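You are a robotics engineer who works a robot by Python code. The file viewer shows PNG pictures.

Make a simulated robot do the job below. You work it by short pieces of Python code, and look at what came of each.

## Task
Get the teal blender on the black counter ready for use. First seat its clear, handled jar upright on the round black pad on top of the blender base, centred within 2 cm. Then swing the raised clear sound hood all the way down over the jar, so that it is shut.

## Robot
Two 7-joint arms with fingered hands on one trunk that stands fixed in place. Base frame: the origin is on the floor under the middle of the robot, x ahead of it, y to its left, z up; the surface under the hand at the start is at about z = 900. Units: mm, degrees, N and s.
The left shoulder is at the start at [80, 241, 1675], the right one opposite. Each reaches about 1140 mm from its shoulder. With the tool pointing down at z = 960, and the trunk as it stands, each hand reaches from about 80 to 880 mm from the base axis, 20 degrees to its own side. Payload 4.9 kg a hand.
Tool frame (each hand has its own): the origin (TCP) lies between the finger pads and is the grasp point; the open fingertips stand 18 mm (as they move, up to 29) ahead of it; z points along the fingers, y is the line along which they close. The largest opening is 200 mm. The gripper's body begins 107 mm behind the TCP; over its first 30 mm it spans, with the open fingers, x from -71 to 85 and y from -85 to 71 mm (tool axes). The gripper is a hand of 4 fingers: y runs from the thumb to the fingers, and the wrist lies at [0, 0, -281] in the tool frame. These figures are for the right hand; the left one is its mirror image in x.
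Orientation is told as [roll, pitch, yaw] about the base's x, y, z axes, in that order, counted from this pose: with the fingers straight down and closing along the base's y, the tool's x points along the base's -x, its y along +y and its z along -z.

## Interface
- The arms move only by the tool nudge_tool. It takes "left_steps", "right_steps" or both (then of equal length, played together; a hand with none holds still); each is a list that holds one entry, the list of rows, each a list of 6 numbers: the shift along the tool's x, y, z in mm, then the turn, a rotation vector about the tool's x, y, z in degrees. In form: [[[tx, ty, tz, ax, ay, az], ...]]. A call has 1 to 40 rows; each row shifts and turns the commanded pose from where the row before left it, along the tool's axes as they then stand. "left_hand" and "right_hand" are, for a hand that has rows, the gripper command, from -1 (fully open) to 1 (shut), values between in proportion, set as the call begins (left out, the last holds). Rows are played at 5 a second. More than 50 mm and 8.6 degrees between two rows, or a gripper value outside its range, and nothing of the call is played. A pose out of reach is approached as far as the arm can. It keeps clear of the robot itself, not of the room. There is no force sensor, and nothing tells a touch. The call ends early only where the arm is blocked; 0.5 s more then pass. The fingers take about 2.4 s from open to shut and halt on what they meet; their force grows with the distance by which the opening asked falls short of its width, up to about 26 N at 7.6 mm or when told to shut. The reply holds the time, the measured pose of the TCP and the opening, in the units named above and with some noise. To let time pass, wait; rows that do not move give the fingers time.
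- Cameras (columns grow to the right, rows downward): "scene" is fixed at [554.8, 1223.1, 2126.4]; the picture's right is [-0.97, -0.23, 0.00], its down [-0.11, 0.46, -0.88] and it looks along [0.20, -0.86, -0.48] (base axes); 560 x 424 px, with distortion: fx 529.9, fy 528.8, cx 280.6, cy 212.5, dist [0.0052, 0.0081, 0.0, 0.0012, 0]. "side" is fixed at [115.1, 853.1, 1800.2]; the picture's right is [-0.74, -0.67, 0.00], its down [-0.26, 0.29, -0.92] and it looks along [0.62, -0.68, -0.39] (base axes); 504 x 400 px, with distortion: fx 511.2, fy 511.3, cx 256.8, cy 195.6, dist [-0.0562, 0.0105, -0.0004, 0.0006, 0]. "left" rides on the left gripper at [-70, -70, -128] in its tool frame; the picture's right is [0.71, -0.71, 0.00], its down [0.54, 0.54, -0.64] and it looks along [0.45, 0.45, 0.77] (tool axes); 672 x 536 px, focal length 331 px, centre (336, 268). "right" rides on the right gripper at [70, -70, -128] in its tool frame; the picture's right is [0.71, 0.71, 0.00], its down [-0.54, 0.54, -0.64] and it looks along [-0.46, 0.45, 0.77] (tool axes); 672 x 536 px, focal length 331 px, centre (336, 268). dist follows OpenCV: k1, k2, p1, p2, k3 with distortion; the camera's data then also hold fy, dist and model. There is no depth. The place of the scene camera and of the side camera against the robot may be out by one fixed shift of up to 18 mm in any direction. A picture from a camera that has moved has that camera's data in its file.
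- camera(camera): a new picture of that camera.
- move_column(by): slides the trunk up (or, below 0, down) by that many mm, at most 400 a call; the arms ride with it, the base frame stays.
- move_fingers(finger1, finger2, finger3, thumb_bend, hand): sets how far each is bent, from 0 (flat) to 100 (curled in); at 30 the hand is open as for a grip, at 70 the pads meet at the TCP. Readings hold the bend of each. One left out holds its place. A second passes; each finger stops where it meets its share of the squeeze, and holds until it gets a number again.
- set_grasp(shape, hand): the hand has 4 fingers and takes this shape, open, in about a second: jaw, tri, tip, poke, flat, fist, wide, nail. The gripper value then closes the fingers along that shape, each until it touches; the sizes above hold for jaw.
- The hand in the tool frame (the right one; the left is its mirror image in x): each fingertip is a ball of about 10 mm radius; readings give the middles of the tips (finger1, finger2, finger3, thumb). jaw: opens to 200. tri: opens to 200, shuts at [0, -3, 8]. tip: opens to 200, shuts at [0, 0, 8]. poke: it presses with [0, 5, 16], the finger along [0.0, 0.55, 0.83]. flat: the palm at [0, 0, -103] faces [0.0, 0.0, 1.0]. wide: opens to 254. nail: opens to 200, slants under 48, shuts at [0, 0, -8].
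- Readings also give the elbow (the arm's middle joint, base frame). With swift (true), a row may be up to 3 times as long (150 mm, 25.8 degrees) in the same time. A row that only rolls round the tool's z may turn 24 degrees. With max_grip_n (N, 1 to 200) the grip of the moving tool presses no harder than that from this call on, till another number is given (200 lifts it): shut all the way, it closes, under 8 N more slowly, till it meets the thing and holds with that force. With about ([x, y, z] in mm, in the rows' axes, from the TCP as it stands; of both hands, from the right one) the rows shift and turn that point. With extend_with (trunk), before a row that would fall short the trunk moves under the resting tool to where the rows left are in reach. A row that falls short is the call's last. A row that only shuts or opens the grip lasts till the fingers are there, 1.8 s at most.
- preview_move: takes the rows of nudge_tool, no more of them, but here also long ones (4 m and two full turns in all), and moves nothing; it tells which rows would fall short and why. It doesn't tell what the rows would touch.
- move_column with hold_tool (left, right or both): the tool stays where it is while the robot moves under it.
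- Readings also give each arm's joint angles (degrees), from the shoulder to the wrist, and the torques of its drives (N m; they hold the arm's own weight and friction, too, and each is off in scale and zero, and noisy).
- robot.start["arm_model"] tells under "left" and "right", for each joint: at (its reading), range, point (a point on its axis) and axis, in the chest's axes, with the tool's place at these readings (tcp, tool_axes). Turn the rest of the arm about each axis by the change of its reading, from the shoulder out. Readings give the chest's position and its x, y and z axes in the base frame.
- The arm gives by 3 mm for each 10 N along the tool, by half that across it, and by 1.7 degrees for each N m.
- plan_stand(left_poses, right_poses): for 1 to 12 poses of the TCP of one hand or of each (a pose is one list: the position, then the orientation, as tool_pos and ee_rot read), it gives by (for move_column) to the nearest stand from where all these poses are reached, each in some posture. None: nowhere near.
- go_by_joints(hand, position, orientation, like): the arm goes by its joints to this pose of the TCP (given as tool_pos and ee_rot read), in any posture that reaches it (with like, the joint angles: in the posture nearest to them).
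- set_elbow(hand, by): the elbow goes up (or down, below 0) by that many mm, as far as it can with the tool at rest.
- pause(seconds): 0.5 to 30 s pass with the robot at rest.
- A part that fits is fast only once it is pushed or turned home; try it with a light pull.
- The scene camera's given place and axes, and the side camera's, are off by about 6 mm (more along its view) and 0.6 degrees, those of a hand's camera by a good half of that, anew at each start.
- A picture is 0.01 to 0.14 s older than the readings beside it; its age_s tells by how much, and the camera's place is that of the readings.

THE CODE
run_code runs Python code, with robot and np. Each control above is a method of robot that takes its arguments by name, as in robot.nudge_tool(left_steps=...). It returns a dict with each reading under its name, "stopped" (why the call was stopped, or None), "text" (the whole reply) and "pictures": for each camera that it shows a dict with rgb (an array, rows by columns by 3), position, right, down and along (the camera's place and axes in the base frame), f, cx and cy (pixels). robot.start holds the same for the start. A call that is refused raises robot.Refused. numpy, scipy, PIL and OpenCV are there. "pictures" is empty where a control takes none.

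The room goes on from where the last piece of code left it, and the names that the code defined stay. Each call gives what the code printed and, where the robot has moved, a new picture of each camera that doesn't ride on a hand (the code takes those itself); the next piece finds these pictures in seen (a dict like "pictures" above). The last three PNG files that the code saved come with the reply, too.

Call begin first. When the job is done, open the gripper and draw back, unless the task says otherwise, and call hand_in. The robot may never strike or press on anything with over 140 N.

Request:
begin()

```text
The code runs in /workdir/runs/start0.
time_s: 0.0
left_tool_pos: [438.4, 237.6, 1748.9]
left_ee_rot: [0.0, 0.0, 0.1]
left_grip_width: 199.8
left_shape: jaw
left_bend: [30.0, 30.0, 30.0, 30.0]
left_fingertips: [[-109.6, -0.3, 8.4], [0.9, 110.4, 8.1], [109.9, 0.3, 7.7], [-0.4, -109.1, 8.0]]
left_joint angles: [58.8, 106.9, -46.2, 120.4, -49.9, 115.0, -12.2]
left_joint torques: [-0.87, 20.79, 10.46, -6.42, 0.21, 0.08, -0.24]
left_elbow: [324.4, 586.3, 1833.3]
right_tool_pos: [458.1, -582.0, 1804.6]
right_ee_rot: [0.0, 0.1, 0.0]
right_grip_width: 199.8
right_shape: jaw
right_bend: [30.0, 30.0, 30.0, 30.0]
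right_fingertips: [[109.0, -0.4, 8.0], [0.3, 109.2, 7.7], [-109.3, 0.3, 7.2], [-0.4, -110.1, 8.1]]
right_joint angles: [-11.2, 120.7, 63.3, 93.3, 55.5, 110.9, -6.1]
right_joint torques: [-0.48, 25.05, -12.6, -7.67, 0.08, -0.08, -0.06]
right_elbow: [456.8, -203.5, 1918.8]
trunk travel left (down, up): [-693.0, 147.0]
chest position: [6.7, 0.6, 1675.1]
chest axes: [[1.0, 0.0004, -0.004], [-0.0004, 1.0, -0.0004], [0.004, 0.0004, 1.0]]
at 0 s; pictures: scene, side
```

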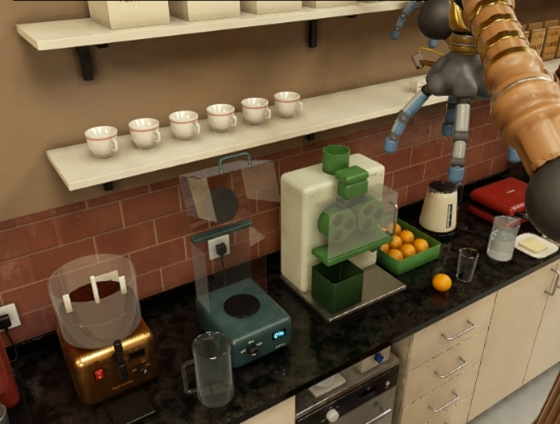

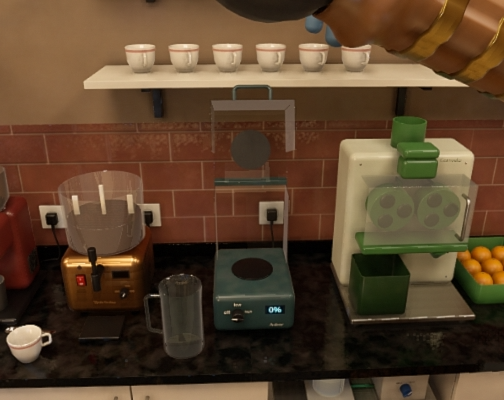

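```python
import cv2, json
from PIL import Image
print(robot.start.keys())
print(robot.start['arm_model'])
for k,v in robot.start['pictures'].items():
    print(k,{a:b for a,b in v.items() if a!='rgb'})
def up(img,box,s,name):
    x0,y0,x1,y1=box
    im=cv2.resize(img[y0:y1,x0:x1],None,fx=s,fy=s,interpolation=cv2.INTER_CUBIC)
    Image.fromarray(im).save(name)
P=robot.start['pictures']
up(P['scene']['rgb'],(140,130,340,424),4,'a.png')
up(P['side']['rgb'],(120,60,340,380),4,'b.png')
print([m for m in dir(robot) if not m.startswith('_')])
```

```text
dict_keys(['stopped', 'text', 'time_s', 'left_tool_pos', 'left_ee_rot', 'left_grip_width', 'left_shape', 'left_bend', 'left_fingertips', 'left_joint angles', 'left_joint torques', 'left_elbow', 'right_tool_pos', 'right_ee_rot', 'right_grip_width', 'right_shape', 'right_bend', 'right_fingertips', 'right_joint angles', 'right_joint torques', 'right_elbow', 'trunk travel left (down, up)', 'chest position', 'chest axes', 'pictures', 'arm_model'])
{'left': {'at': [58.8, 106.9, -46.2, 120.44, -49.86, 115.04, -12.24], 'range': [[-107.0, 107.0], [-66.0, 124.0], [-147.0, 147.0], [2.0, 147.0], [-164.0, 164.0], [-115.0, 115.0], [-172.0, 172.0]], 'point': [[72.8, 240.3, 110.8], [73.3, 240.3, 0.5], [139.6, 350.1, 39.8], [315.5, 583.7, 159.1], [368.9, 484.5, 239.5], [422.1, 235.9, 358.5], [422.6, 235.9, 288.5]], 'axis': [[-0.004, -0.0004, 1.0], [0.8554, -0.518, 0.0033], [-0.4944, -0.8183, -0.293], [0.7035, -0.1788, -0.6878], [-0.1896, 0.8855, -0.4241], [0.9771, 0.2125, 0.0069], [-0.0069, -0.0006, 1.0]], 'slides': [False, False, False, False, False, False, False], 'tcp': [424.1, 236.1, 77.8], 'tool_axes': [[-1.0, -0.0006, -0.0069], [-0.0006, 1.0, 0.0006], [0.0069, 0.0006, -1.0]]}, 'right': {'at': [-11.17, 120.67, 63.31, 93.33, 55.51, 110.88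, -6.12], 'range': [[-107.0, 107.0], [-66.0, 124.0], [-147.0, 147.0], [2.0, 147.0], [-164.0, 164.0], [-115.0, 115.0], [-172.0, 172.0]], 'point': [[72.8, -241.6, 110.7], [73.3, -241.5, 0.4], [186.2, -219.2, 69.2], [447.5, -205.2, 246.0], [468.7, -323.3, 315.0], [440.1, -584.1, 414.8], [440.6, -584.1, 344.8]], 'axis': [[0.004, 0.0004, -1.0], [0.1938, -0.981, 0.0004], [0.8418, 0.1665, 0.5135], [0.5372, -0.3521, -0.7665], [-0.102, -0.9292, 0.3553], [0.9943, -0.1064, 0.007], [0.0071, 0.0004, -1.0]], 'slides': [False, False, False, False, False, False, False], 'tcp': [442.1, -584.0, 134.1], 'tool_axes': [[-1.0, -0.0001, -0.0071], [-0.0001, 1.0, 0.0004], [0.0071, 0.0004, -1.0]]}}
scene {'position': array([ 554.8, 1223.1, 2126.4]), 'right': array([-0.9735, -0.2287,  0.    ]), 'down': array([-0.1091,  0.4642, -0.879 ]), 'along': array([ 0.2011, -0.8557, -0.4768]), 'f': 529.9, 'cx': 280.6, 'cy': 212.5, 'fy': 528.8, 'dist': array([0.0052, 0.0081, 0.    , 0.0012, 0.    ]), 'model': 'radial', 'age_s': 0.043}
right {'position': array([ 386.8, -652.8, 1934.9]), 'right': array([-7.068e-01,  7.074e-01,  6.000e-04]), 'down': array([0.5415, 0.5404, 0.644 ]), 'along': array([ 0.4553,  0.4556, -0.765 ]), 'f': 330.8, 'cx': 336.0, 'cy': 268.0, 'age_s': 0.053}
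left {'position': array([ 508.3,  166.5, 1877.3]), 'right': array([-0.7062, -0.708 ,  0.002 ]), 'down': array([-0.541 ,  0.5414,  0.6436]), 'along': array([-0.4567,  0.4535, -0.7654]), 'f': 330.8, 'cx': 336.0, 'cy': 268.0, 'age_s': 0.048}
side {'position': array([ 115.1,  853.1, 1800.2]), 'right': array([-0.7414, -0.6711,  0.    ]), 'down': array([-0.2634,  0.291 , -0.9198]), 'along': array([ 0.6173, -0.6819, -0.3925]), 'f': 511.2, 'cx': 256.8, 'cy': 195.6, 'fy': 511.3, 'dist': array([-0.0562,  0.0105, -0.0004,  0.0006,  0.    ]), 'model': 'radial', 'age_s': 0.032}
['Refused', 'start']
at 0 s; pictures: a.png, b.png
```

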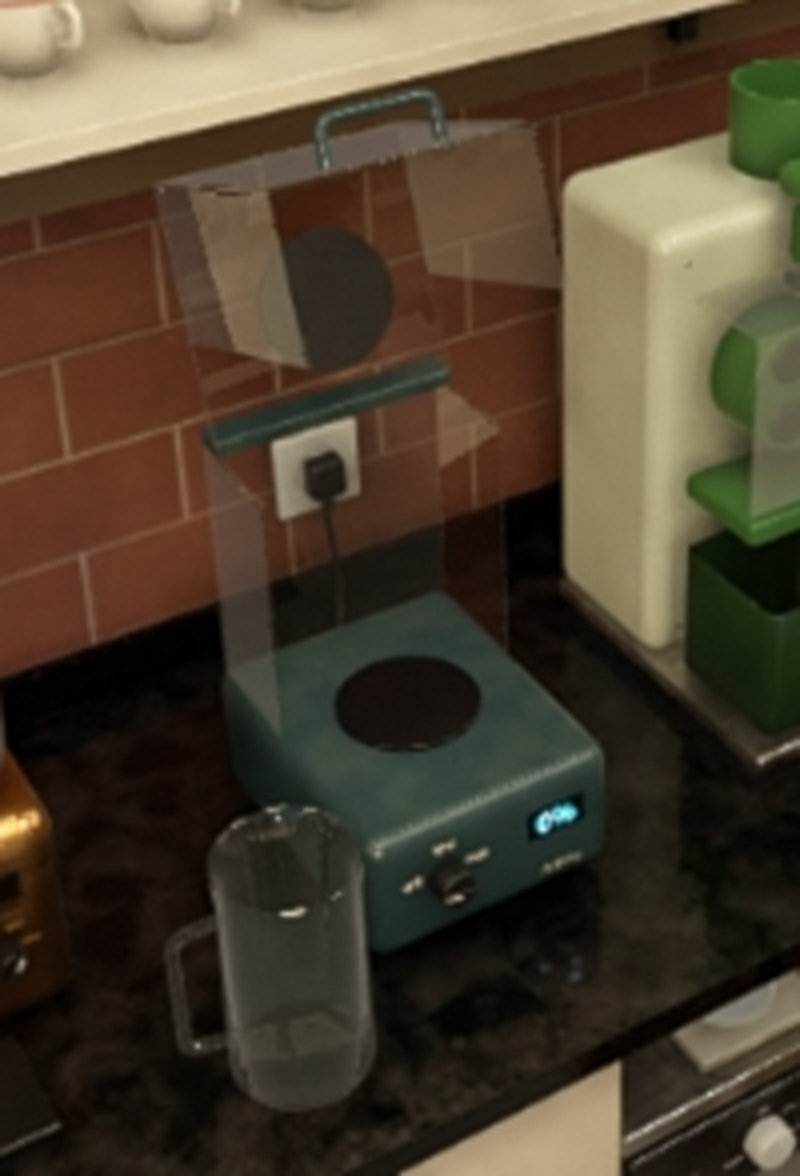

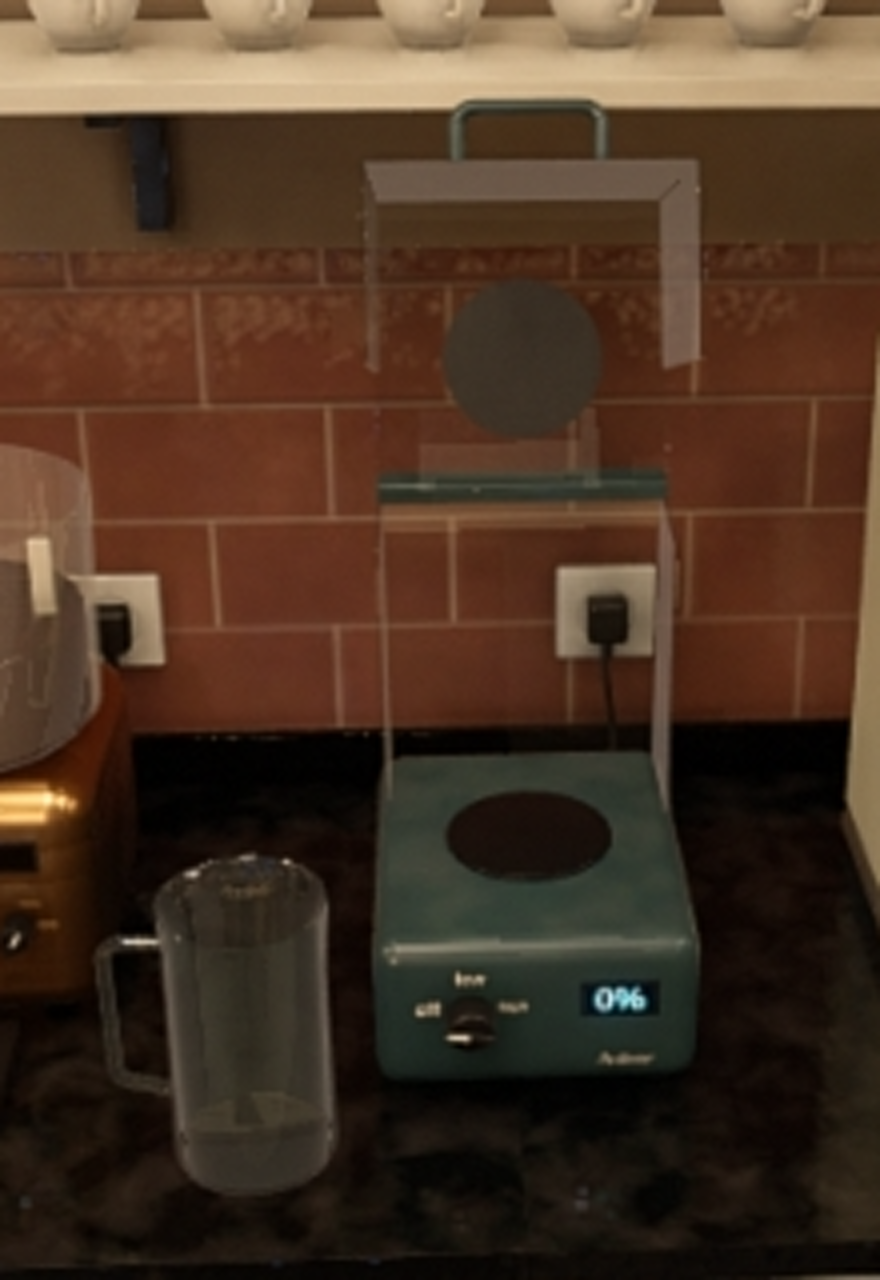

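```python
from scipy.spatial.transform import Rotation as Rot
np.set_printoptions(precision=1,suppress=True,linewidth=150)
def KD(c):
    K=np.array([[c['f'],0,c['cx']],[0,c.get('fy',c['f']),c['cy']],[0,0,1.]])
    return K,np.array(c.get('dist',np.zeros(5)),float)
def ray(c,uv):
    K,D=KD(c)
    p=cv2.undistortPoints(np.array([[uv]],float),K,D)[0,0]
    d=c['right']*p[0]+c['down']*p[1]+c['along']
    return np.array(c['position'],float),d/np.linalg.norm(d)
def proj(c,X):
    K,D=KD(c)
    X=np.atleast_2d(np.array(X,float))-c['position']
    Y=np.stack([X@c['right'],X@c['down'],X@c['along']],1)
    return cv2.projectPoints(Y,np.zeros(3),np.zeros(3),K,D)[0][:,0]
def tri(*obs):
    A=np.zeros((3,3));b=np.zeros(3);rs=[]
    for c,uv in obs:
        o,d=ray(c,uv);M=np.eye(3)-np.outer(d,d);A+=M;b+=M@o;rs.append((o,M))
    X=np.linalg.solve(A,b)
    return X,np.array([np.linalg.norm(M@(X-o)) for o,M in rs])
def onz(c,uv,z):
    o,d=ray(c,uv);return o+d*(z-o[2])/d[2]
def un(p,box,s): return (box[0]+(p[0]+.5)/s-.5,box[1]+(p[1]+.5)/s-.5)
S=P['scene'];D_=P['side']
pts={'pad':((408,703),(529,836)),'hingeL':((210,441),(380,489)),'hingeR':((447,372),(667,485)),
'hdlL':((325,168),(457,160)),'hdlR':((442,141),(601,158)),'hdltopL':((322,117),(459,108)),'hdltopR':((436,94),(599,106)),
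'disc':((326,299),(523,358)),'knob':((456,887),(470,1035)),'disp':((556,816),(620,999)),
'jartop':((286,857),(242,901)),'jarbot':((301,1057),(256,1148)),'jarh1':((174,940),(104,950)),'jarh2':((186,1048),(116,1078)),
'baseFL':((378,852),(392,950)),'baseFR':((600,750),(690,940)),'baseBR':((440,594),(648,754)),'baseBL':((228,680),(395,759)),
'hoodFL':((190,190),(365,162)),'hoodFR':((536,124),(698,160)),'plug':((325,474),(607,620))}
for k,(a,b) in pts.items():
    print(k,*tri((S,un(a,(140,130),4)),(D_,un(b,(120,60),4))))
for h in ['left','right']:
    r=robot.camera(camera=h)
    Image.fromarray(r['pictures'][h]['rgb']).save(h+'.png')
```

```text
pad [1001.1 -106.7 1012.3] [4.4 4.4]
hingeL [1159.9 -115.5 1241.8] [2.9 2.9]
hingeR [1007.  -266.4 1241.5] [3. 3.]
hdlL [1033.6  -74.2 1512.9] [0.8 0.8]
hdlR [ 965.7 -137.2 1513.9] [0.8 0.8]
hdltopL [1037.1  -81.7 1546.5] [2.8 2.8]
hdltopR [ 971.  -141.8 1547. ] [2. 2.]
disc [1081.7 -188.4 1342.9] [2.1 2.1]
knob [919.7  39.7 957.3] [6.9 6.9]
disp [860.6 -47.  968. ] [5.8 5.8]
jartop [1008.2  157.7 1078.8] [3.6 3.6]
jarbot [1007.8  161.2  883.2] [4.3 4.3]
jarh1 [1068.4  224.4 1048.2] [4.7 4.7]
jarh2 [1067.3  227.   947.7] [3.9 3.9]
baseFL [ 973.4   61.7 1007.4] [2.3 2.3]
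baseFR [ 834.1  -88.9 1007. ] [5.7 5.7]
baseBR [1020.5 -268.2 1007.7] [4.3 4.3]
baseBL [1166.  -123.9 1001.9] [1.9 1.9]
hoodFL [1140.1  -86.7 1487. ] [6.8 6.8]
hoodFR [ 901.8 -158.9 1521.3] [3.9 3.9]
plug [1170.4 -392.5 1036. ] [5. 5.]
at 0 s; pictures: left.png, right.png
```

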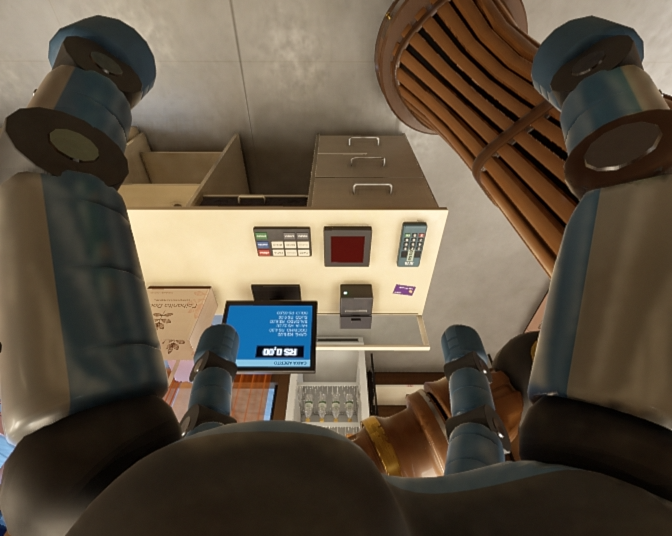

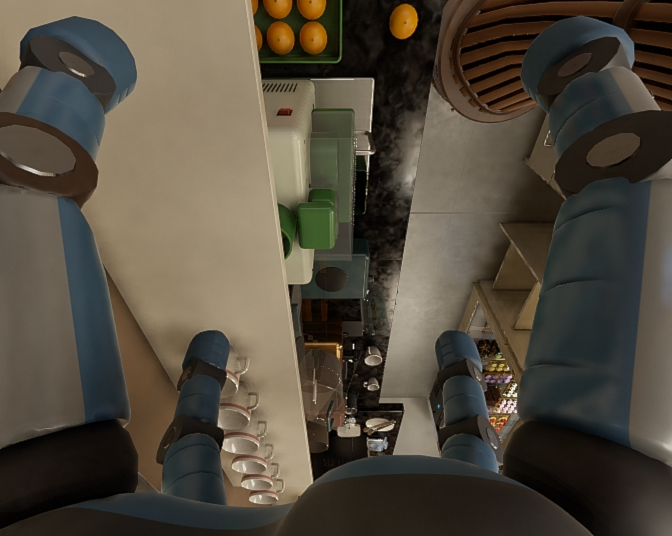

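```python
s2=np.sqrt(.5)
U=np.array([s2,s2,0]);V=np.array([s2,-s2,0]);Z=np.array([0,0,1.])
def uvz(X): X=np.array(X,float);return np.stack([X@U,X@V,X@Z],-1)
def W(u,v,z): return u*U+v*V+z*Z
for k,(a,b) in pts.items():
    X,e=tri((S,un(a,(140,130),4)),(D_,un(b,(120,60),4)));print(k,uvz(X))
print('shelf corner',uvz(tri((S,(68,184)),(D_,(84,83)))[0]), uvz(tri((S,(46,152)),(D_,(106,67)))[0]))
print('cup1',uvz(tri((S,(101,133)),(D_,(140,48)))[0]),'cup3',uvz(tri((S,(183,117)),(D_,(227,47)))[0]),'cup4',uvz(tri((S,(220,110)),(D_,(270,47)))[0]))
print('juicer top',uvz(tri((S,(336,150)),(D_,(409,120)))[0]))
print('juicer tray corner',uvz(tri((S,(331,319)),(D_,(354,320)))[0]),uvz(tri((S,(405,286)),(D_,(473,316)))[0]))
print('copper top',uvz(tri((S,(92,280)),(D_,(101,186)))[0]))
print('counter edge',[uvz(onz(D_,p,900)) for p in [(10,380),(250,374),(490,367)]],[uvz(onz(S,p,900)) for p in [(240,418),(400,335),(540,262)]])
print('cup on counter',uvz(onz(D_,(26,350),920)))
L=P['left'];R_=P['right']
print('other counter',[uvz(onz(L,p,900)) for p in [(140,209),(446,209),(424,315)]],[uvz(onz(L,p,0)) for p in [(318,136),(405,136)]])
print('shelf edge from right',[uvz(onz(R_,p,1500)) for p in [(252,10),(312,490)]])
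up(S['rgb'],(0,0,560,424),2,'a.png');up(D_['rgb'],(0,0,504,400),2,'b.png')
```

```text
pad [ 632.4  783.3 1012.3]
hingeL [ 738.5  901.9 1241.8]
hingeR [ 523.7  900.4 1241.5]
hdlL [ 678.4  783.3 1512.9]
hdlR [ 585.8  779.9 1513.9]
hdltopL [ 675.6  791.1 1546.5]
hdltopR [ 586.3  786.9 1547. ]
disc [ 631.7  898.1 1342.9]
knob [678.4 622.2 957.3]
disp [575.3 641.7 968. ]
jartop [ 824.3  601.4 1078.8]
jarbot [826.6 598.6 883.2]
jarh1 [ 914.1  596.7 1048.2]
jarh2 [915.2 594.2 947.7]
baseFL [ 731.9  644.7 1007.4]
baseFR [ 526.9  652.6 1007. ]
baseBR [ 531.9  911.2 1007.7]
baseBL [ 736.9  912.1 1001.9]
hoodFL [ 744.9  867.5 1487. ]
hoodFR [ 525.3  750.1 1521.3]
plug [ 550.  1105.1 1036. ]
shelf corner [1074.7  849.3 1547.7] [1077.6 1118.8 1545.3]
cup1 [ 943.   984.2 1618.8] cup3 [ 695.3  993.3 1618.6] cup4 [ 570.8  996.  1618.2]
juicer top [ 159.6  926.7 1418.2]
juicer tray corner [342.5 670.3 903.4] [-21.6 684.9 892.7]
copper top [1064.5  844.3 1252.1]
counter edge [array([1243.6,  461.3,  900. ]), array([652.7, 461.1, 900. ]), array([ 44.3, 449.1, 900. ])] [array([807.2, 472.3, 900. ]), array([182.6, 492.1, 900. ]), array([-617.2,  520.6,  900. ])]
cup on counter [1231.2  548.5  920. ]
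other counter [array([1131.6, -321.4,  900. ]), array([ 105.1, -321.3,  900. ]), array([  87.9, -849.7,  900. ])] [array([ 572.7, -379.5,    0. ]), array([  89.6, -379.2,    0. ])]
shelf edge from right [array([-171.8,  822. , 1500. ]), array([1324.2,  830.3, 1500. ])]
at 0 s; pictures: a.png, b.png
```

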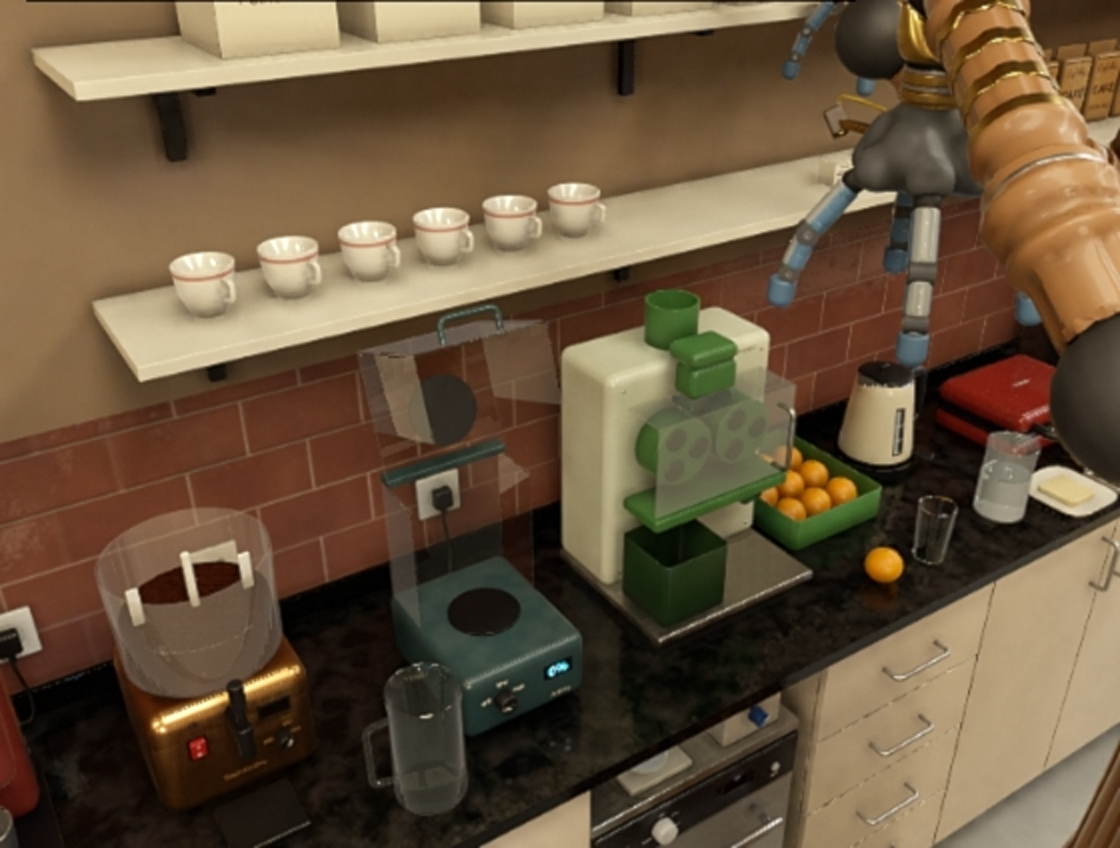

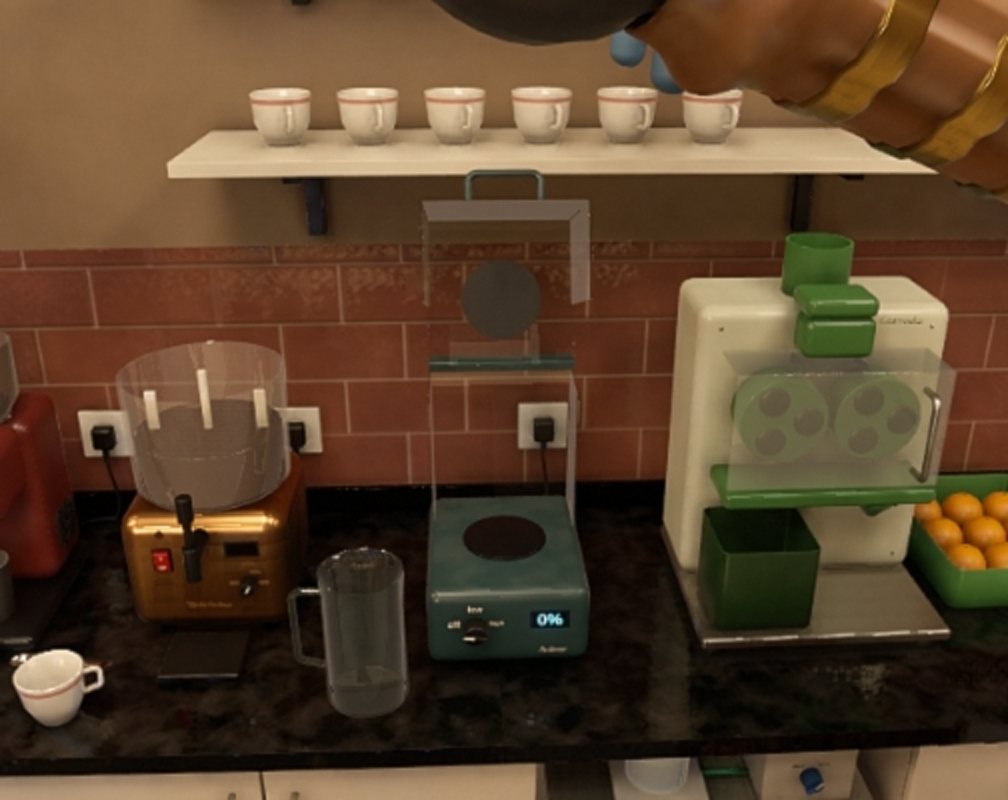

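```python
from scipy.optimize import least_squares
R0=np.diag([-1.,1,-1])
def R_of(rpy): return Rot.from_euler('xyz',rpy,degrees=True).as_matrix()@R0
def rpy_of(R): return Rot.from_matrix(R@R0.T).as_euler('xyz',degrees=True)
AM=robot.start['arm_model']
last=dict(robot.start)
def upd(r):
    global last
    last.update({k:v for k,v in r.items() if k not in('pictures',)})
    return r
def pose(h): return np.array(last[h+'_tool_pos'],float),R_of(last[h+'_ee_rot'])
def fk(h,q,chest=None):
    m=AM[h];R=np.eye(3);t=np.zeros(3);pts=[]
    for i in range(7):
        p=np.array(m['point'][i]);a=np.array(m['axis'][i]);a=a/np.linalg.norm(a)
        pts.append(R@p+t)
        Ri=Rot.from_rotvec(a*np.radians(q[i]-m['at'][i])).as_matrix()
        t=R@(p-Ri@p)+t;R=R@Ri
    C=np.array(last['chest axes']).T;c=np.array(last['chest position'] if chest is None else chest)
    return C@(R@np.array(m['tcp'])+t)+c, C@R@np.array(m['tool_axes']).T, np.array(pts)@C.T+c
def iks(h,p,R,chest=None,n=30,seed=0):
    rg=np.array(AM[h]['range']);rs=np.random.RandomState(seed);out=[]
    def f(q):
        a,B,_=fk(h,q,chest);return np.r_[a-p,Rot.from_matrix(B@R.T).as_rotvec()*300]
    for i in range(n):
        s=least_squares(f,rs.uniform(rg[:,0]*.8+rg[:,1]*.2,rg[:,1]*.8+rg[:,0]*.2),bounds=(rg[:,0],rg[:,1]),max_nfev=60)
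        if s.cost<1: out.append((min((s.x-rg[:,0]).min(),(rg[:,1]-s.x).min()),s.x,fk(h,s.x,chest)[2][3]))
    return sorted(out,key=lambda a:-a[0])
def rows_to(p0,Ra,way,mm=25,dg=5):
    rows=[]
    for p1,Rb in way:
        p1=np.array(p1,float)
        rv=Rot.from_matrix(Ra.T@Rb).as_rotvec()
        n=max(1,int(np.ceil(max(np.linalg.norm(p1-p0)/mm,np.degrees(np.linalg.norm(rv))/dg))))
        Rc=Ra
        for i in range(n):
            rows.append([float(x) for x in np.r_[Rc.T@((p1-p0)/n),np.degrees(rv)/n]])
            Rc=Rc@Rot.from_rotvec(rv/n).as_matrix()
        p0,Ra=p1,Rb
    return rows
def show(h):
    p,R=pose(h)
    print(h,'uvz',uvz(p),'z',np.round(uvz(R[:,2])*100),'x',np.round(uvz(R[:,0])*100),'w',last[h+'_grip_width'],'elbow',uvz(last[h+'_elbow']),'q',last[h+'_joint angles'],'chest',last['chest position'][2],'stop',last.get('stopped'))
def prev(h,way,mm=25,dg=5):
    r=robot.preview_move(**{h+'_steps':[rows_to(*pose(h),way,mm,dg)]});print(r['text'])
def go(h,way,mm=25,dg=5,grip=None,**kw):
    rows=rows_to(*pose(h),way,mm,dg)
    for i in range(0,len(rows),40):
        a={h+'_steps':[rows[i:i+40]]}
        if grip is not None:a[h+'_hand']=grip
        r=upd(robot.nudge_tool(**a,**kw))
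        if r['stopped']:print('STOPPED',r['stopped']);break
    show(h);return r
def cam(h,name=None):
    r=upd(robot.camera(camera=h));c=r['pictures'][h]
    if name:Image.fromarray(c['rgb']).save(name)
    return c
for h in ['left','right']:
    p,R,J=fk(h,last[h+'_joint angles']);print(p,rpy_of(R));print(J)
Rr=R_of([0,-22,0])@R_of([0,0,-45]).T.T@R0
Rr=Rot.from_euler('y',-22,degrees=True).as_matrix()@R_of([0,0,-45])
print(Rr@np.array([-.46,.45,.77]))
pr=W(180,440,1680)
for m,q,e in iks('right',pr,Rr,n=12): print(round(m),q,uvz(e))
prev('right',[(W(-20,560,1760),R_of([0,0,0])),(pr,Rr)])
```

```text
[ 431.4  236.8 1751.3] [-0.  -0.2  0.1]
[[  79.8  241.  1785.5]
 [  79.9  240.9 1675.2]
 [ 146.3  350.8 1714.2]
 [ 322.6  584.5 1832.7]
 [ 376.4  485.4 1913. ]
 [ 430.3  237.  2032. ]
 [ 430.6  236.9 1962. ]]
[ 449.7 -582.9 1808. ] [ 0.  -0.2  0.1]
[[  80.  -240.9 1785.6]
 [  80.1 -240.9 1675.3]
 [ 193.2 -218.4 1743.7]
 [ 455.1 -204.1 1919.6]
 [ 476.7 -322.2 1988.6]
 [ 448.8 -582.9 2088.7]
 [ 449.  -583.  2018.7]]
[ 0.9 -0.  -0.5]
7 [ -78.5  101.2   44.7  140.3 -112.4  -99.9 -113.4] [ 263.4   12.2 1791. ]
7 [ -77.2  100.    44.1  140.3 -112.  -101.7 -114.1] [ 269.9   19.2 1782. ]
4 [  51.7   99.8  -44.   140.4  110.4 -111.2   47.3] [-135.9  662.9 1780.9]
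4 [ -69.8   93.3   40.4  140.3 -110.4 -111.5 -118.1] [ 300.9   64.2 1732.7]
3 [ -69.7   93.2   40.3  140.3 -110.4 -111.6 -118.2] [ 301.3   65.1 1731.9]
3 [ -69.6   93.1   40.3  140.3 -110.3 -111.7 -118.2] [ 301.6   65.5 1731.4]
2 [ -68.7   92.3   39.7  140.3 -110.2 -113.  -118.7] [ 304.8   72.  1725.4]
0 [-100.4  123.8   50.4  140.3 -122.4  -71.1  -98.7] [ 115.   -49.  1945.9]
0 [  48.9   97.2  -42.7  140.4  -70.1  115.  -131.1] [-115.4  667.8 1761.4]
every row is in reach
right fingertips at the last pose, as now bent (base frame): [[367.0, -108.0, 1645.0], [510.0, -108.0, 1703.0], [510.0, -262.0, 1703.0], [366.0, -263.0, 1644.0]]
at 0 s; pictures: scene, side
```

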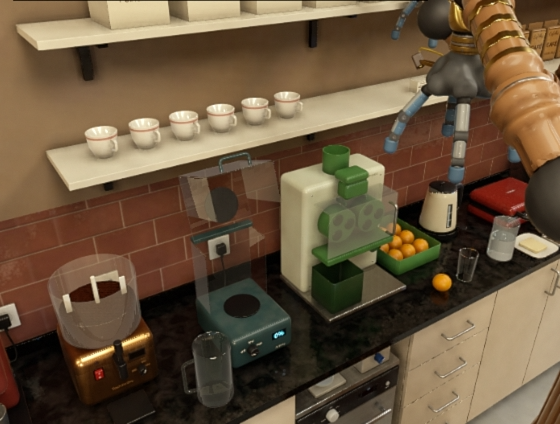

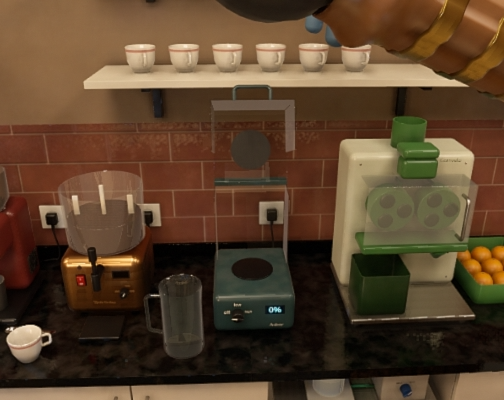

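```python
def Rtool(az,tilt,roll):
    # az: degrees from +V toward +U; tilt: down; roll 0 = tool x down
    a,t=np.radians([az,tilt]);z=np.cos(t)*(np.cos(a)*V+np.sin(a)*U)-np.sin(t)*Z
    x=-Z-(-Z@z)*z;x/=np.linalg.norm(x)
    return np.stack([x,np.cross(z,x),z],1)@Rot.from_euler('z',roll,degrees=True).as_matrix()
CR=np.array([[.707,.707,0],[-.541,.541,-.644],[-.455,.455,.765]]).T
def look_right(cp,tg,roll):
    a=tg-cp;a/=np.linalg.norm(a);r=np.cross(a,Z);r/=np.linalg.norm(r);d=np.cross(a,r)
    C=np.stack([r,d,a],1)@Rot.from_euler('z',roll,degrees=True).as_matrix()
    R=Rot.from_matrix(C@CR.T).as_matrix()
    return cp-R@np.array([70,-70,-128]),R
ch=[6.7,.6,1345]
for cp in [W(200,480,1250),W(230,500,1350),W(150,480,1200)]:
  for roll in [0,90,180,-90]:
    p,R=look_right(cp,W(700,720,1130),roll)
    so=iks('right',p,R,ch,n=6)
    print(uvz(cp),roll,'tcp',uvz(p),'wrist',uvz(p-281*R[:,2]))
    for m,q,e in so[:2]: print('    ',round(m),q,uvz(e))
print('left')
for nm,p,az,t in [('pick',W(825,600,1000),25,0),('place',W(632,783,1120),0,0),('hdl',W(632,787,1546),0,10)]:
  for roll in [-45,45]:
    print(nm,roll)
    for m,q,e in iks('left',p,Rtool(az,t,roll),ch,n=8)[:4]: print('    ',round(m),q,uvz(e))
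```

```text
[ 200.  480. 1250.] 0 tcp [ 343.7  549.  1222.3] wrist [ 119.8  441.5 1091. ]
     12 [  52.2  -18.1  -45.6  135.  -102.2   30.8 -120. ] [-70.3 119.8 911.3]
     12 [ 20.3 -12.6 -19.8 135.   76.4 -20.5  65.4] [-125.8  167.2  900.3]
[ 200.  480. 1250.] 90 tcp [ 339.6  554.4 1215.8] wrist [ 228.4  300.3 1261.3]
     5 [-53.5  11.5  22.2 141.9 125.6  79.5  56.6] [ 13.9 223.5 914.7]
     5 [ 29.4  26.4 -70.7 142.  133.2 102.2  74.9] [-19.5 419.5 950.6]
[ 200.  480. 1250.] 180 tcp [ 341.2  547.8 1209.3] wrist [ 186.2  473.4 1431.6]
     11 [  50.4   70.9  -64.6  136.4   60.7 -100.1    6.1] [-116.7  656.9 1215.5]
     1 [  41.4   57.4  -52.8  136.4   52.6 -114.1   -3.5] [ -55.9  614.4 1125.5]
[ 200.  480. 1250.] -90 tcp [ 345.3  542.4 1215.8] wrist [  77.6  614.5 1261.3]
     17 [ 81.3  60.4 -86.2 129.9  98.2 -34.5  24.9] [-311.5  565.8 1126.5]
     17 [ 25.1  18.2  -7.1 129.9  76.4 -90.   22.1] [-47.7 393.5 933.4]
[ 230.  500. 1350.] 0 tcp [ 367.2  564.2 1293. ] wrist [ 123.9  450.3 1210.4]
     4 [  50.     2.3  -52.5  142.9 -153.9   38.9  -58.8] [-84.7 272.4 899.4]
     4 [-37.2   1.7  35.8 143.   28.5 -40.3 117.1] [-70.6 257.3 899.2]
[ 230.  500. 1350.] 90 tcp [ 362.   569.1 1286.9] wrist [ 259.4  321.4 1370.8]
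     9 [ -29.5   29.5   -1.4  138.1  -50.7 -100.3 -139.8] [133.6 294.2 976.4]
     9 [-95.1 106.   93.5 138.1 -20.9 -18.6 127.2] [ 194.2  -76.9 1465.7]
[ 230.  500. 1350.] 180 tcp [ 362.5  562.  1280.8] wrist [ 247.1  508.  1531.2]
     3 [  39.2   77.2  -52.8  121.4   73.3 -112.3    3. ] [ -36.3  663.  1270.8]
     2 [  38.5   76.4  -51.9  121.4   72.6 -113.4    2.6] [ -31.4  661.  1264.5]
[ 230.  500. 1350.] -90 tcp [ 367.6  557.1 1286.9] wrist [ 111.7  637.  1370.8]
     22 [  57.8   47.6  -50.6  125.4  -92.8   70.9 -134.8] [-159.2  573.5 1063.2]
     22 [ 72.1  72.  -74.8 125.5 101.8 -41.7  42.5] [-273.4  626.8 1217.4]
[ 150.  480. 1200.] 0 tcp [ 297.9  544.5 1187.9] wrist [  82.9  450.7 1033.1]
     16 [ -4.6 -17.9   6.6 131.2 124.4 -21.8  23.5] [-191.7  166.9  907.1]
     16 [  45.9  -22.1  -31.9  131.2  -75.6   38.7 -141.5] [-89.6  91.8 917.7]
[ 150.  480. 1200.] 90 tcp [ 294.5  550.3 1181.3] wrist [ 171.1  299.1 1206.2]
     0 [-41.9  -3.1  10.9 147.  127.2  72.6  69.2] [-97.4 235.6 896.5]
     0 [ 15.9  -4.3 -45.3 147.  127.2  69.4  66.6] [-90.3 208.6 897.1]
[ 150.  480. 1200.] 180 tcp [ 296.5  543.9 1174.6] wrist [ 120.   466.9 1379.3]
     2 [  48.    43.3  -52.5  145.3   44.8 -113.2  -15.7] [ -98.   553.1 1036.8]
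     2 [ 67.3 122.1 -97.8 145.3  51.6 -42.1  40.4] [-220.2  595.9 1578.2]
[ 150.  480. 1200.] -90 tcp [ 299.9  538.1 1181.3] wrist [  31.8  618.5 1206.2]
     17 [-88.5 -45.   92.6 129.9 103.2 -46.9   7.1] [-315.6  475.6 1030.4]
     17 [-89.4 -37.8  97.4 129.9  99.  -54.5   9. ] [-283.5  451.1  995.1]
left
pick -45
     69 [  8.1  28.9 -10.9  71.   68.  -19.9  73.7] [423.3  43.5 973.1]
     69 [  5.5  28.7  -6.9  71.   67.6 -21.1  72.3] [417.3  49.3 972.5]
     69 [-32.9  40.8  62.8  71.   52.4 -44.5  48. ] [ 327.4  177.8 1018.8]
     64 [-36.6  47.9  76.7  71.   46.4 -50.7  40.8] [ 316.2  214.5 1052.1]
pick 45
     69 [ 25.6  33.3 -41.   71.   66.7  -9.8  -0. ] [474.3   1.9 988.6]
     69 [ -0.   28.6   1.9  71.   66.6 -23.8 -20.7] [404.8  62.1 972.2]
     69 [ -3.6  28.7   7.6  71.   65.7 -25.4 -22.4] [397.1  70.5 972.6]
     26 [ 36.4  42.3 -66.3  70.9 137.8   3.5 -54.8] [ 531.1  -29.6 1025.7]
place -45
     63 [ 14.4  52.1 -54.7  64.7 -86.7  14.  -96.8] [ 525.9  102.4 1089.2]
     63 [  8.1  47.  -38.9  64.7  82.7 -21.6  82.3] [ 490.2  116.5 1063.6]
     63 [-11.6  42.   -0.3  64.7  66.4 -36.8  73.8] [ 408.8  161.7 1040.7]
     61 [   2.8   44.5  -27.8   64.7 -102.6   26.3  -99.7] [ 465.7  128.3 1051.9]
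place 45
     63 [-16.9  42.3   9.7  64.7  62.7 -40.3 -18.9] [ 389.3  175.  1042. ]
     43 [  20.8   67.4  -85.5   64.7 -120.8   -5.7 -126.6] [ 587.6   93.7 1176.4]
     26 [ 19.4  60.7 -73.6  64.7 -44.1   4.3 145.9] [ 566.7   93.  1136.7]
     25 [ 19.5  61.  -74.   64.7 139.3  -4.2 -37. ] [ 567.7   92.9 1138.2]
hdl -45
     44 [-12.9  79.6   1.6  60.4  34.6 -67.  111.8] [ 465.9  264.2 1305.2]
     42 [ -0.8  81.8 -22.5  60.4  51.2 -58.1 122.6] [ 528.1  218.2 1319.4]
     41 [  2.   83.1 -28.4  60.4  55.3 -55.5 124.9] [ 541.3  206.3 1327.8]
     35 [  10.    89.4  -47.4   60.4 -110.9   45.8  -48.4] [ 576.2  167.5 1368.3]
hdl 45
     44 [-10.4  79.6  -3.3  60.4  38.  -65.5  24.1] [ 479.2  255.5 1305.4]
     44 [ -9.8  79.7  -4.5  60.4  38.8 -65.1  24.7] [ 482.4  253.3 1305.7]
     39 [-29.   84.9  34.9  60.4  10.3 -74.1   4. ] [ 373.4  310.6 1339.3]
     18 [ 18.1 105.8 -80.2  60.4  99.4 -26.1  44.9] [ 590.7  115.9 1473.7]
at 0 s; pictures: none, as the robot has not moved
```

```python
prev('right',[(W(-40,560,1760),R_of([0,0,0]))])
go('right',[(W(-40,560,1760),R_of([0,0,0]))],mm=20)
c=cam('right','right.png')
```

```text
every row is in reach
right fingertips at the last pose, as now bent (base frame): [[255.0, -426.0, 1753.0], [364.0, -317.0, 1753.0], [473.0, -426.0, 1753.0], [364.0, -536.0, 1753.0]]
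right uvz [ -42.6  556.6 1761.8] z [  -0.    0. -100.] x [-71. -71.   0.] w 199.8 elbow [ 268.4  335.2 1885.1] q [-33.3, 114.4, 47.5, 121.0, 45.2, 108.4, -14.9] chest 1674.8 stop None
at 3 s; pictures: scene, side, right.png
```

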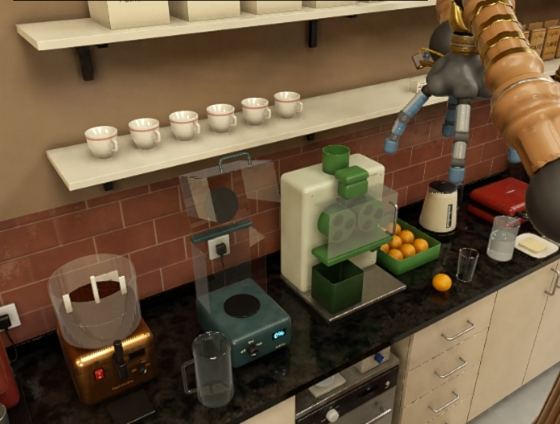

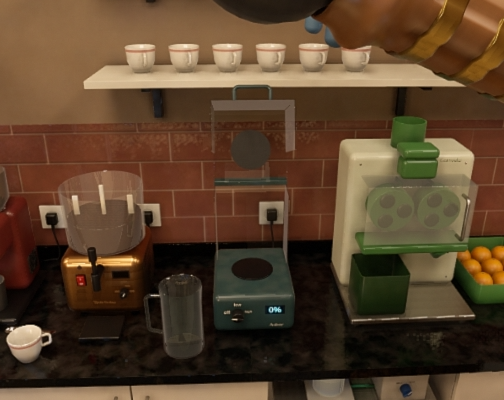

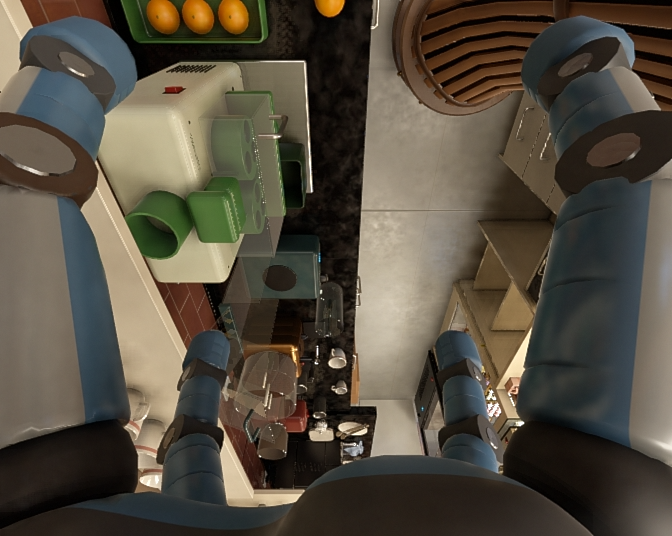

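```python
CR1=c
way=[(W(640,430,1640),Rtool(0,15,-45))]
prev('left',way)
```

```text
every row is in reach
left fingertips at the last pose, as now bent (base frame): [[830.0, 181.0, 1713.0], [802.0, 210.0, 1563.0], [692.0, 100.0, 1563.0], [720.0, 71.0, 1713.0]]
at 3 s; pictures: scene, side
```

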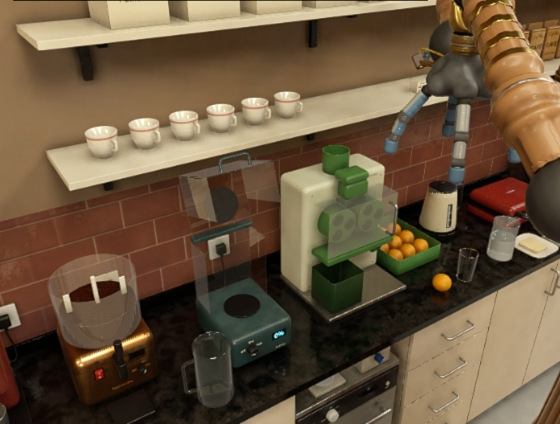

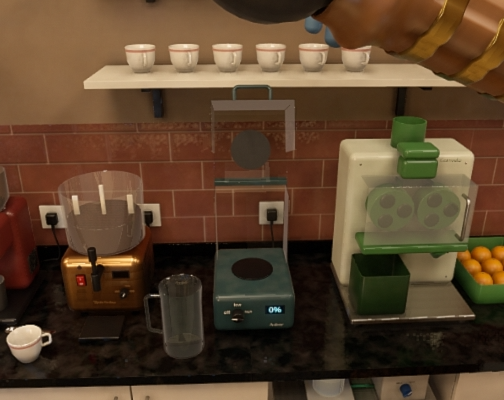

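```python
go('left',way,mm=25,dg=5)
def cview(c,name,box=None,s=1):
    img=c['rgb']
    if box is None: box=(0,0,img.shape[1],img.shape[0])
    up(img,box,s,name)
CL1=cam('left');cview(CL1,'left.png',s=2)
```

```text
left uvz [ 638.7  432.  1640.2] z [  0.  97. -26.] x [-71. -18. -68.] w 199.8 elbow [ 623.  -183.4 1479.6] q [60.2, 61.8, -63.1, 122.2, -110.6, 51.4, -39.2] chest 1675.1 stop None
at 7 s; pictures: scene, side, left.png
```

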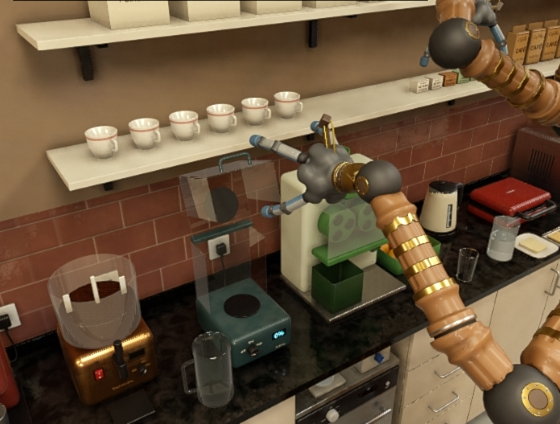

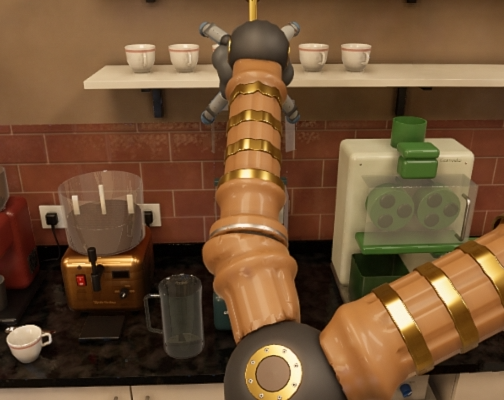

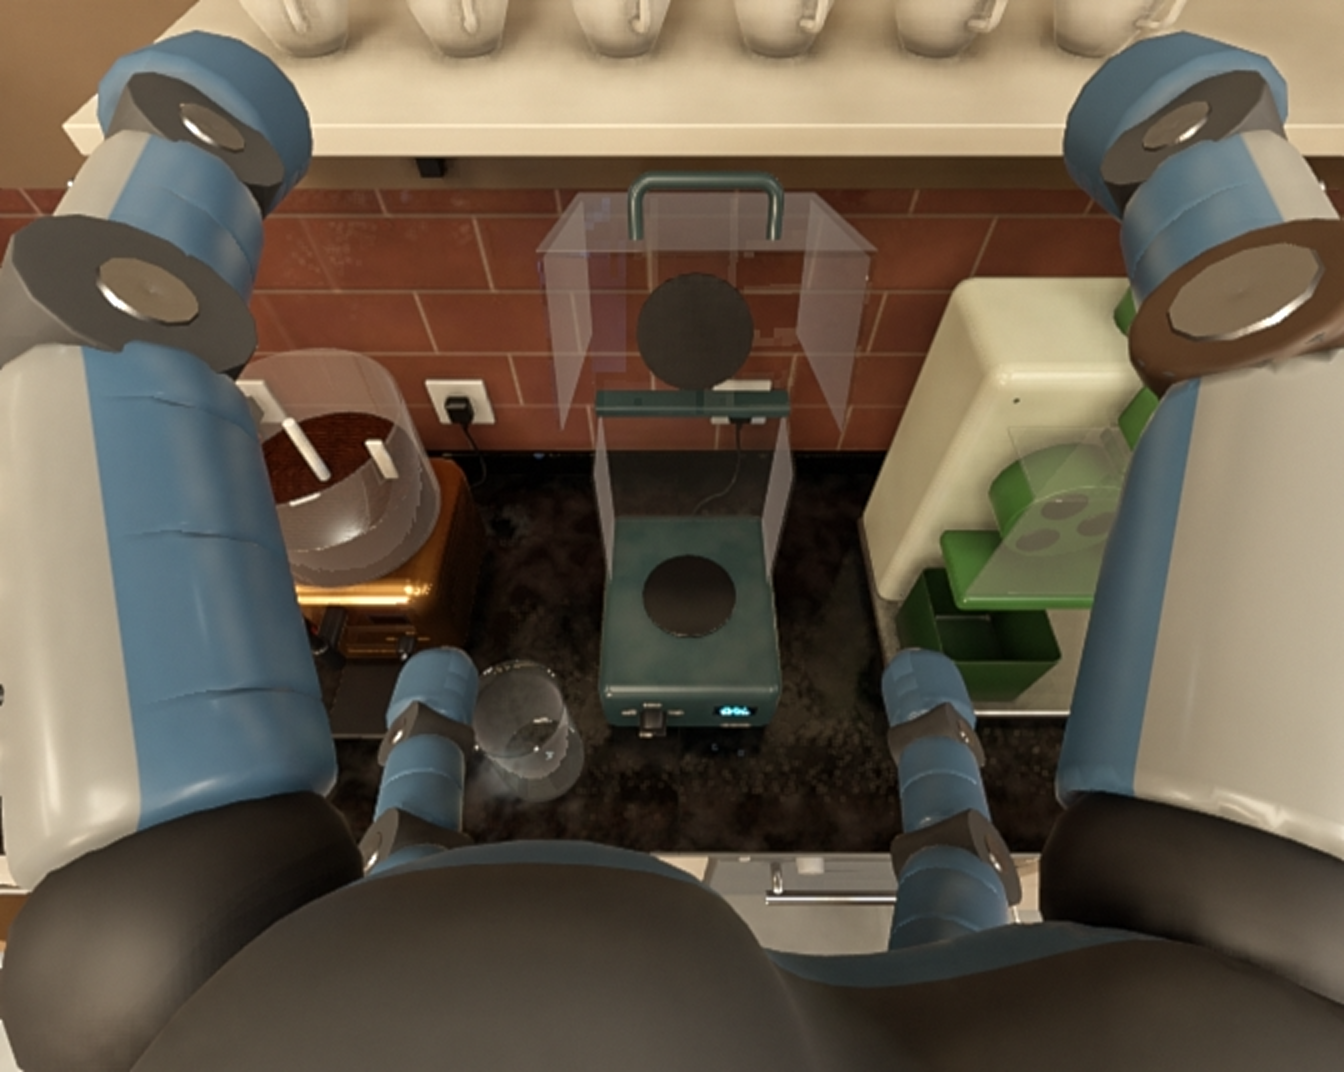

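```python
upd(robot.move_column(by=-160));show('left');show('right')
CL2=cam('left');cview(CL2,'a.png',s=2)
upd(robot.move_column(by=-160));show('left');show('right')
CL3=cam('left');cview(CL3,'b.png',s=2)
CR3=cam('right');cview(CR3,'right.png',s=2)
for sh in ['tri','tip','jaw']:
    r=upd(robot.set_grasp(shape=sh,hand='left'));print(sh,r['left_bend'],r['left_fingertips'])
    r=upd(robot.nudge_tool(left_steps=[[[0]*6]],left_hand=0.0));print('  half',r['left_grip_width'],r['left_bend'],r['left_fingertips'])
    r=upd(robot.nudge_tool(left_steps=[[[0]*6]],left_hand=-1))
```

```text
left uvz [ 636.9  431.5 1481.5] z [  0.  97. -26.] x [-71. -18. -68.] w 199.8 elbow [ 627.6 -181.4 1323.8] q [60.2, 62.0, -63.2, 122.2, -110.6, 51.2, -39.2] chest 1515.9 stop None
right uvz [ -43.1  557.7 1601.3] z [  -0.    0. -100.] x [-71. -71.   0.] w 199.8 elbow [ 266.4  337.9 1727. ] q [-33.0, 114.3, 47.4, 120.9, 45.2, 108.6, -15.2] chest 1515.9 stop None
left uvz [ 637.1  431.6 1321.6] z [ -0.  97. -26.] x [-71. -19. -68.] w 199.8 elbow [ 628.3 -183.3 1161.7] q [60.1, 62.1, -63.1, 122.0, -110.6, 51.3, -39.2] chest 1354.1 stop None
right uvz [ -43.7  557.2 1443.3] z [  -0.    0. -100.] x [-71. -71.   0.] w 199.8 elbow [ 267.1  339.1 1563.2] q [-33.1, 114.2, 47.4, 120.9, 45.3, 108.7, -15.1] chest 1354.1 stop None
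tri [30.0, 30.0, 30.0, 30.0] [[-109.6, -0.3, 8.4], [0.9, 110.4, 8.1], [109.9, 0.3, 7.7], [-0.4, -109.1, 8.0]]
  half 99.3 [50.0, 50.0, 50.0, 50.0] [[-58.7, -0.2, 7.2], [0.0, 59.3, 7.4], [58.2, -0.2, 7.9], [0.2, -60.6, 8.9]]
tip [0.0, 30.0, 0.0, 30.0] [[-143.2, -0.2, -10.8], [0.0, 110.1, 7.9], [143.0, 0.5, -10.9], [-0.5, -109.4, 8.3]]
  half 98.2 [0.0, 50.0, 0.0, 51.0] [[-145.7, -0.1, -11.4], [-0.6, 58.7, 8.3], [146.2, -0.9, -14.2], [-0.1, -59.0, 8.5]]
jaw [29.0, 30.0, 29.0, 30.0] [[-110.9, 0.3, 8.0], [-0.2, 109.9, 8.1], [110.5, -0.4, 8.4], [0.1, -109.4, 8.4]]
  half 100.3 [50.0, 50.0, 50.0, 50.0] [[-59.2, 0.3, 8.2], [-0.2, 59.7, 7.5], [58.8, 0.4, 8.8], [-0.7, -59.7, 8.7]]
at 28 s; pictures: scene, side, a.png, b.png, right.png
```

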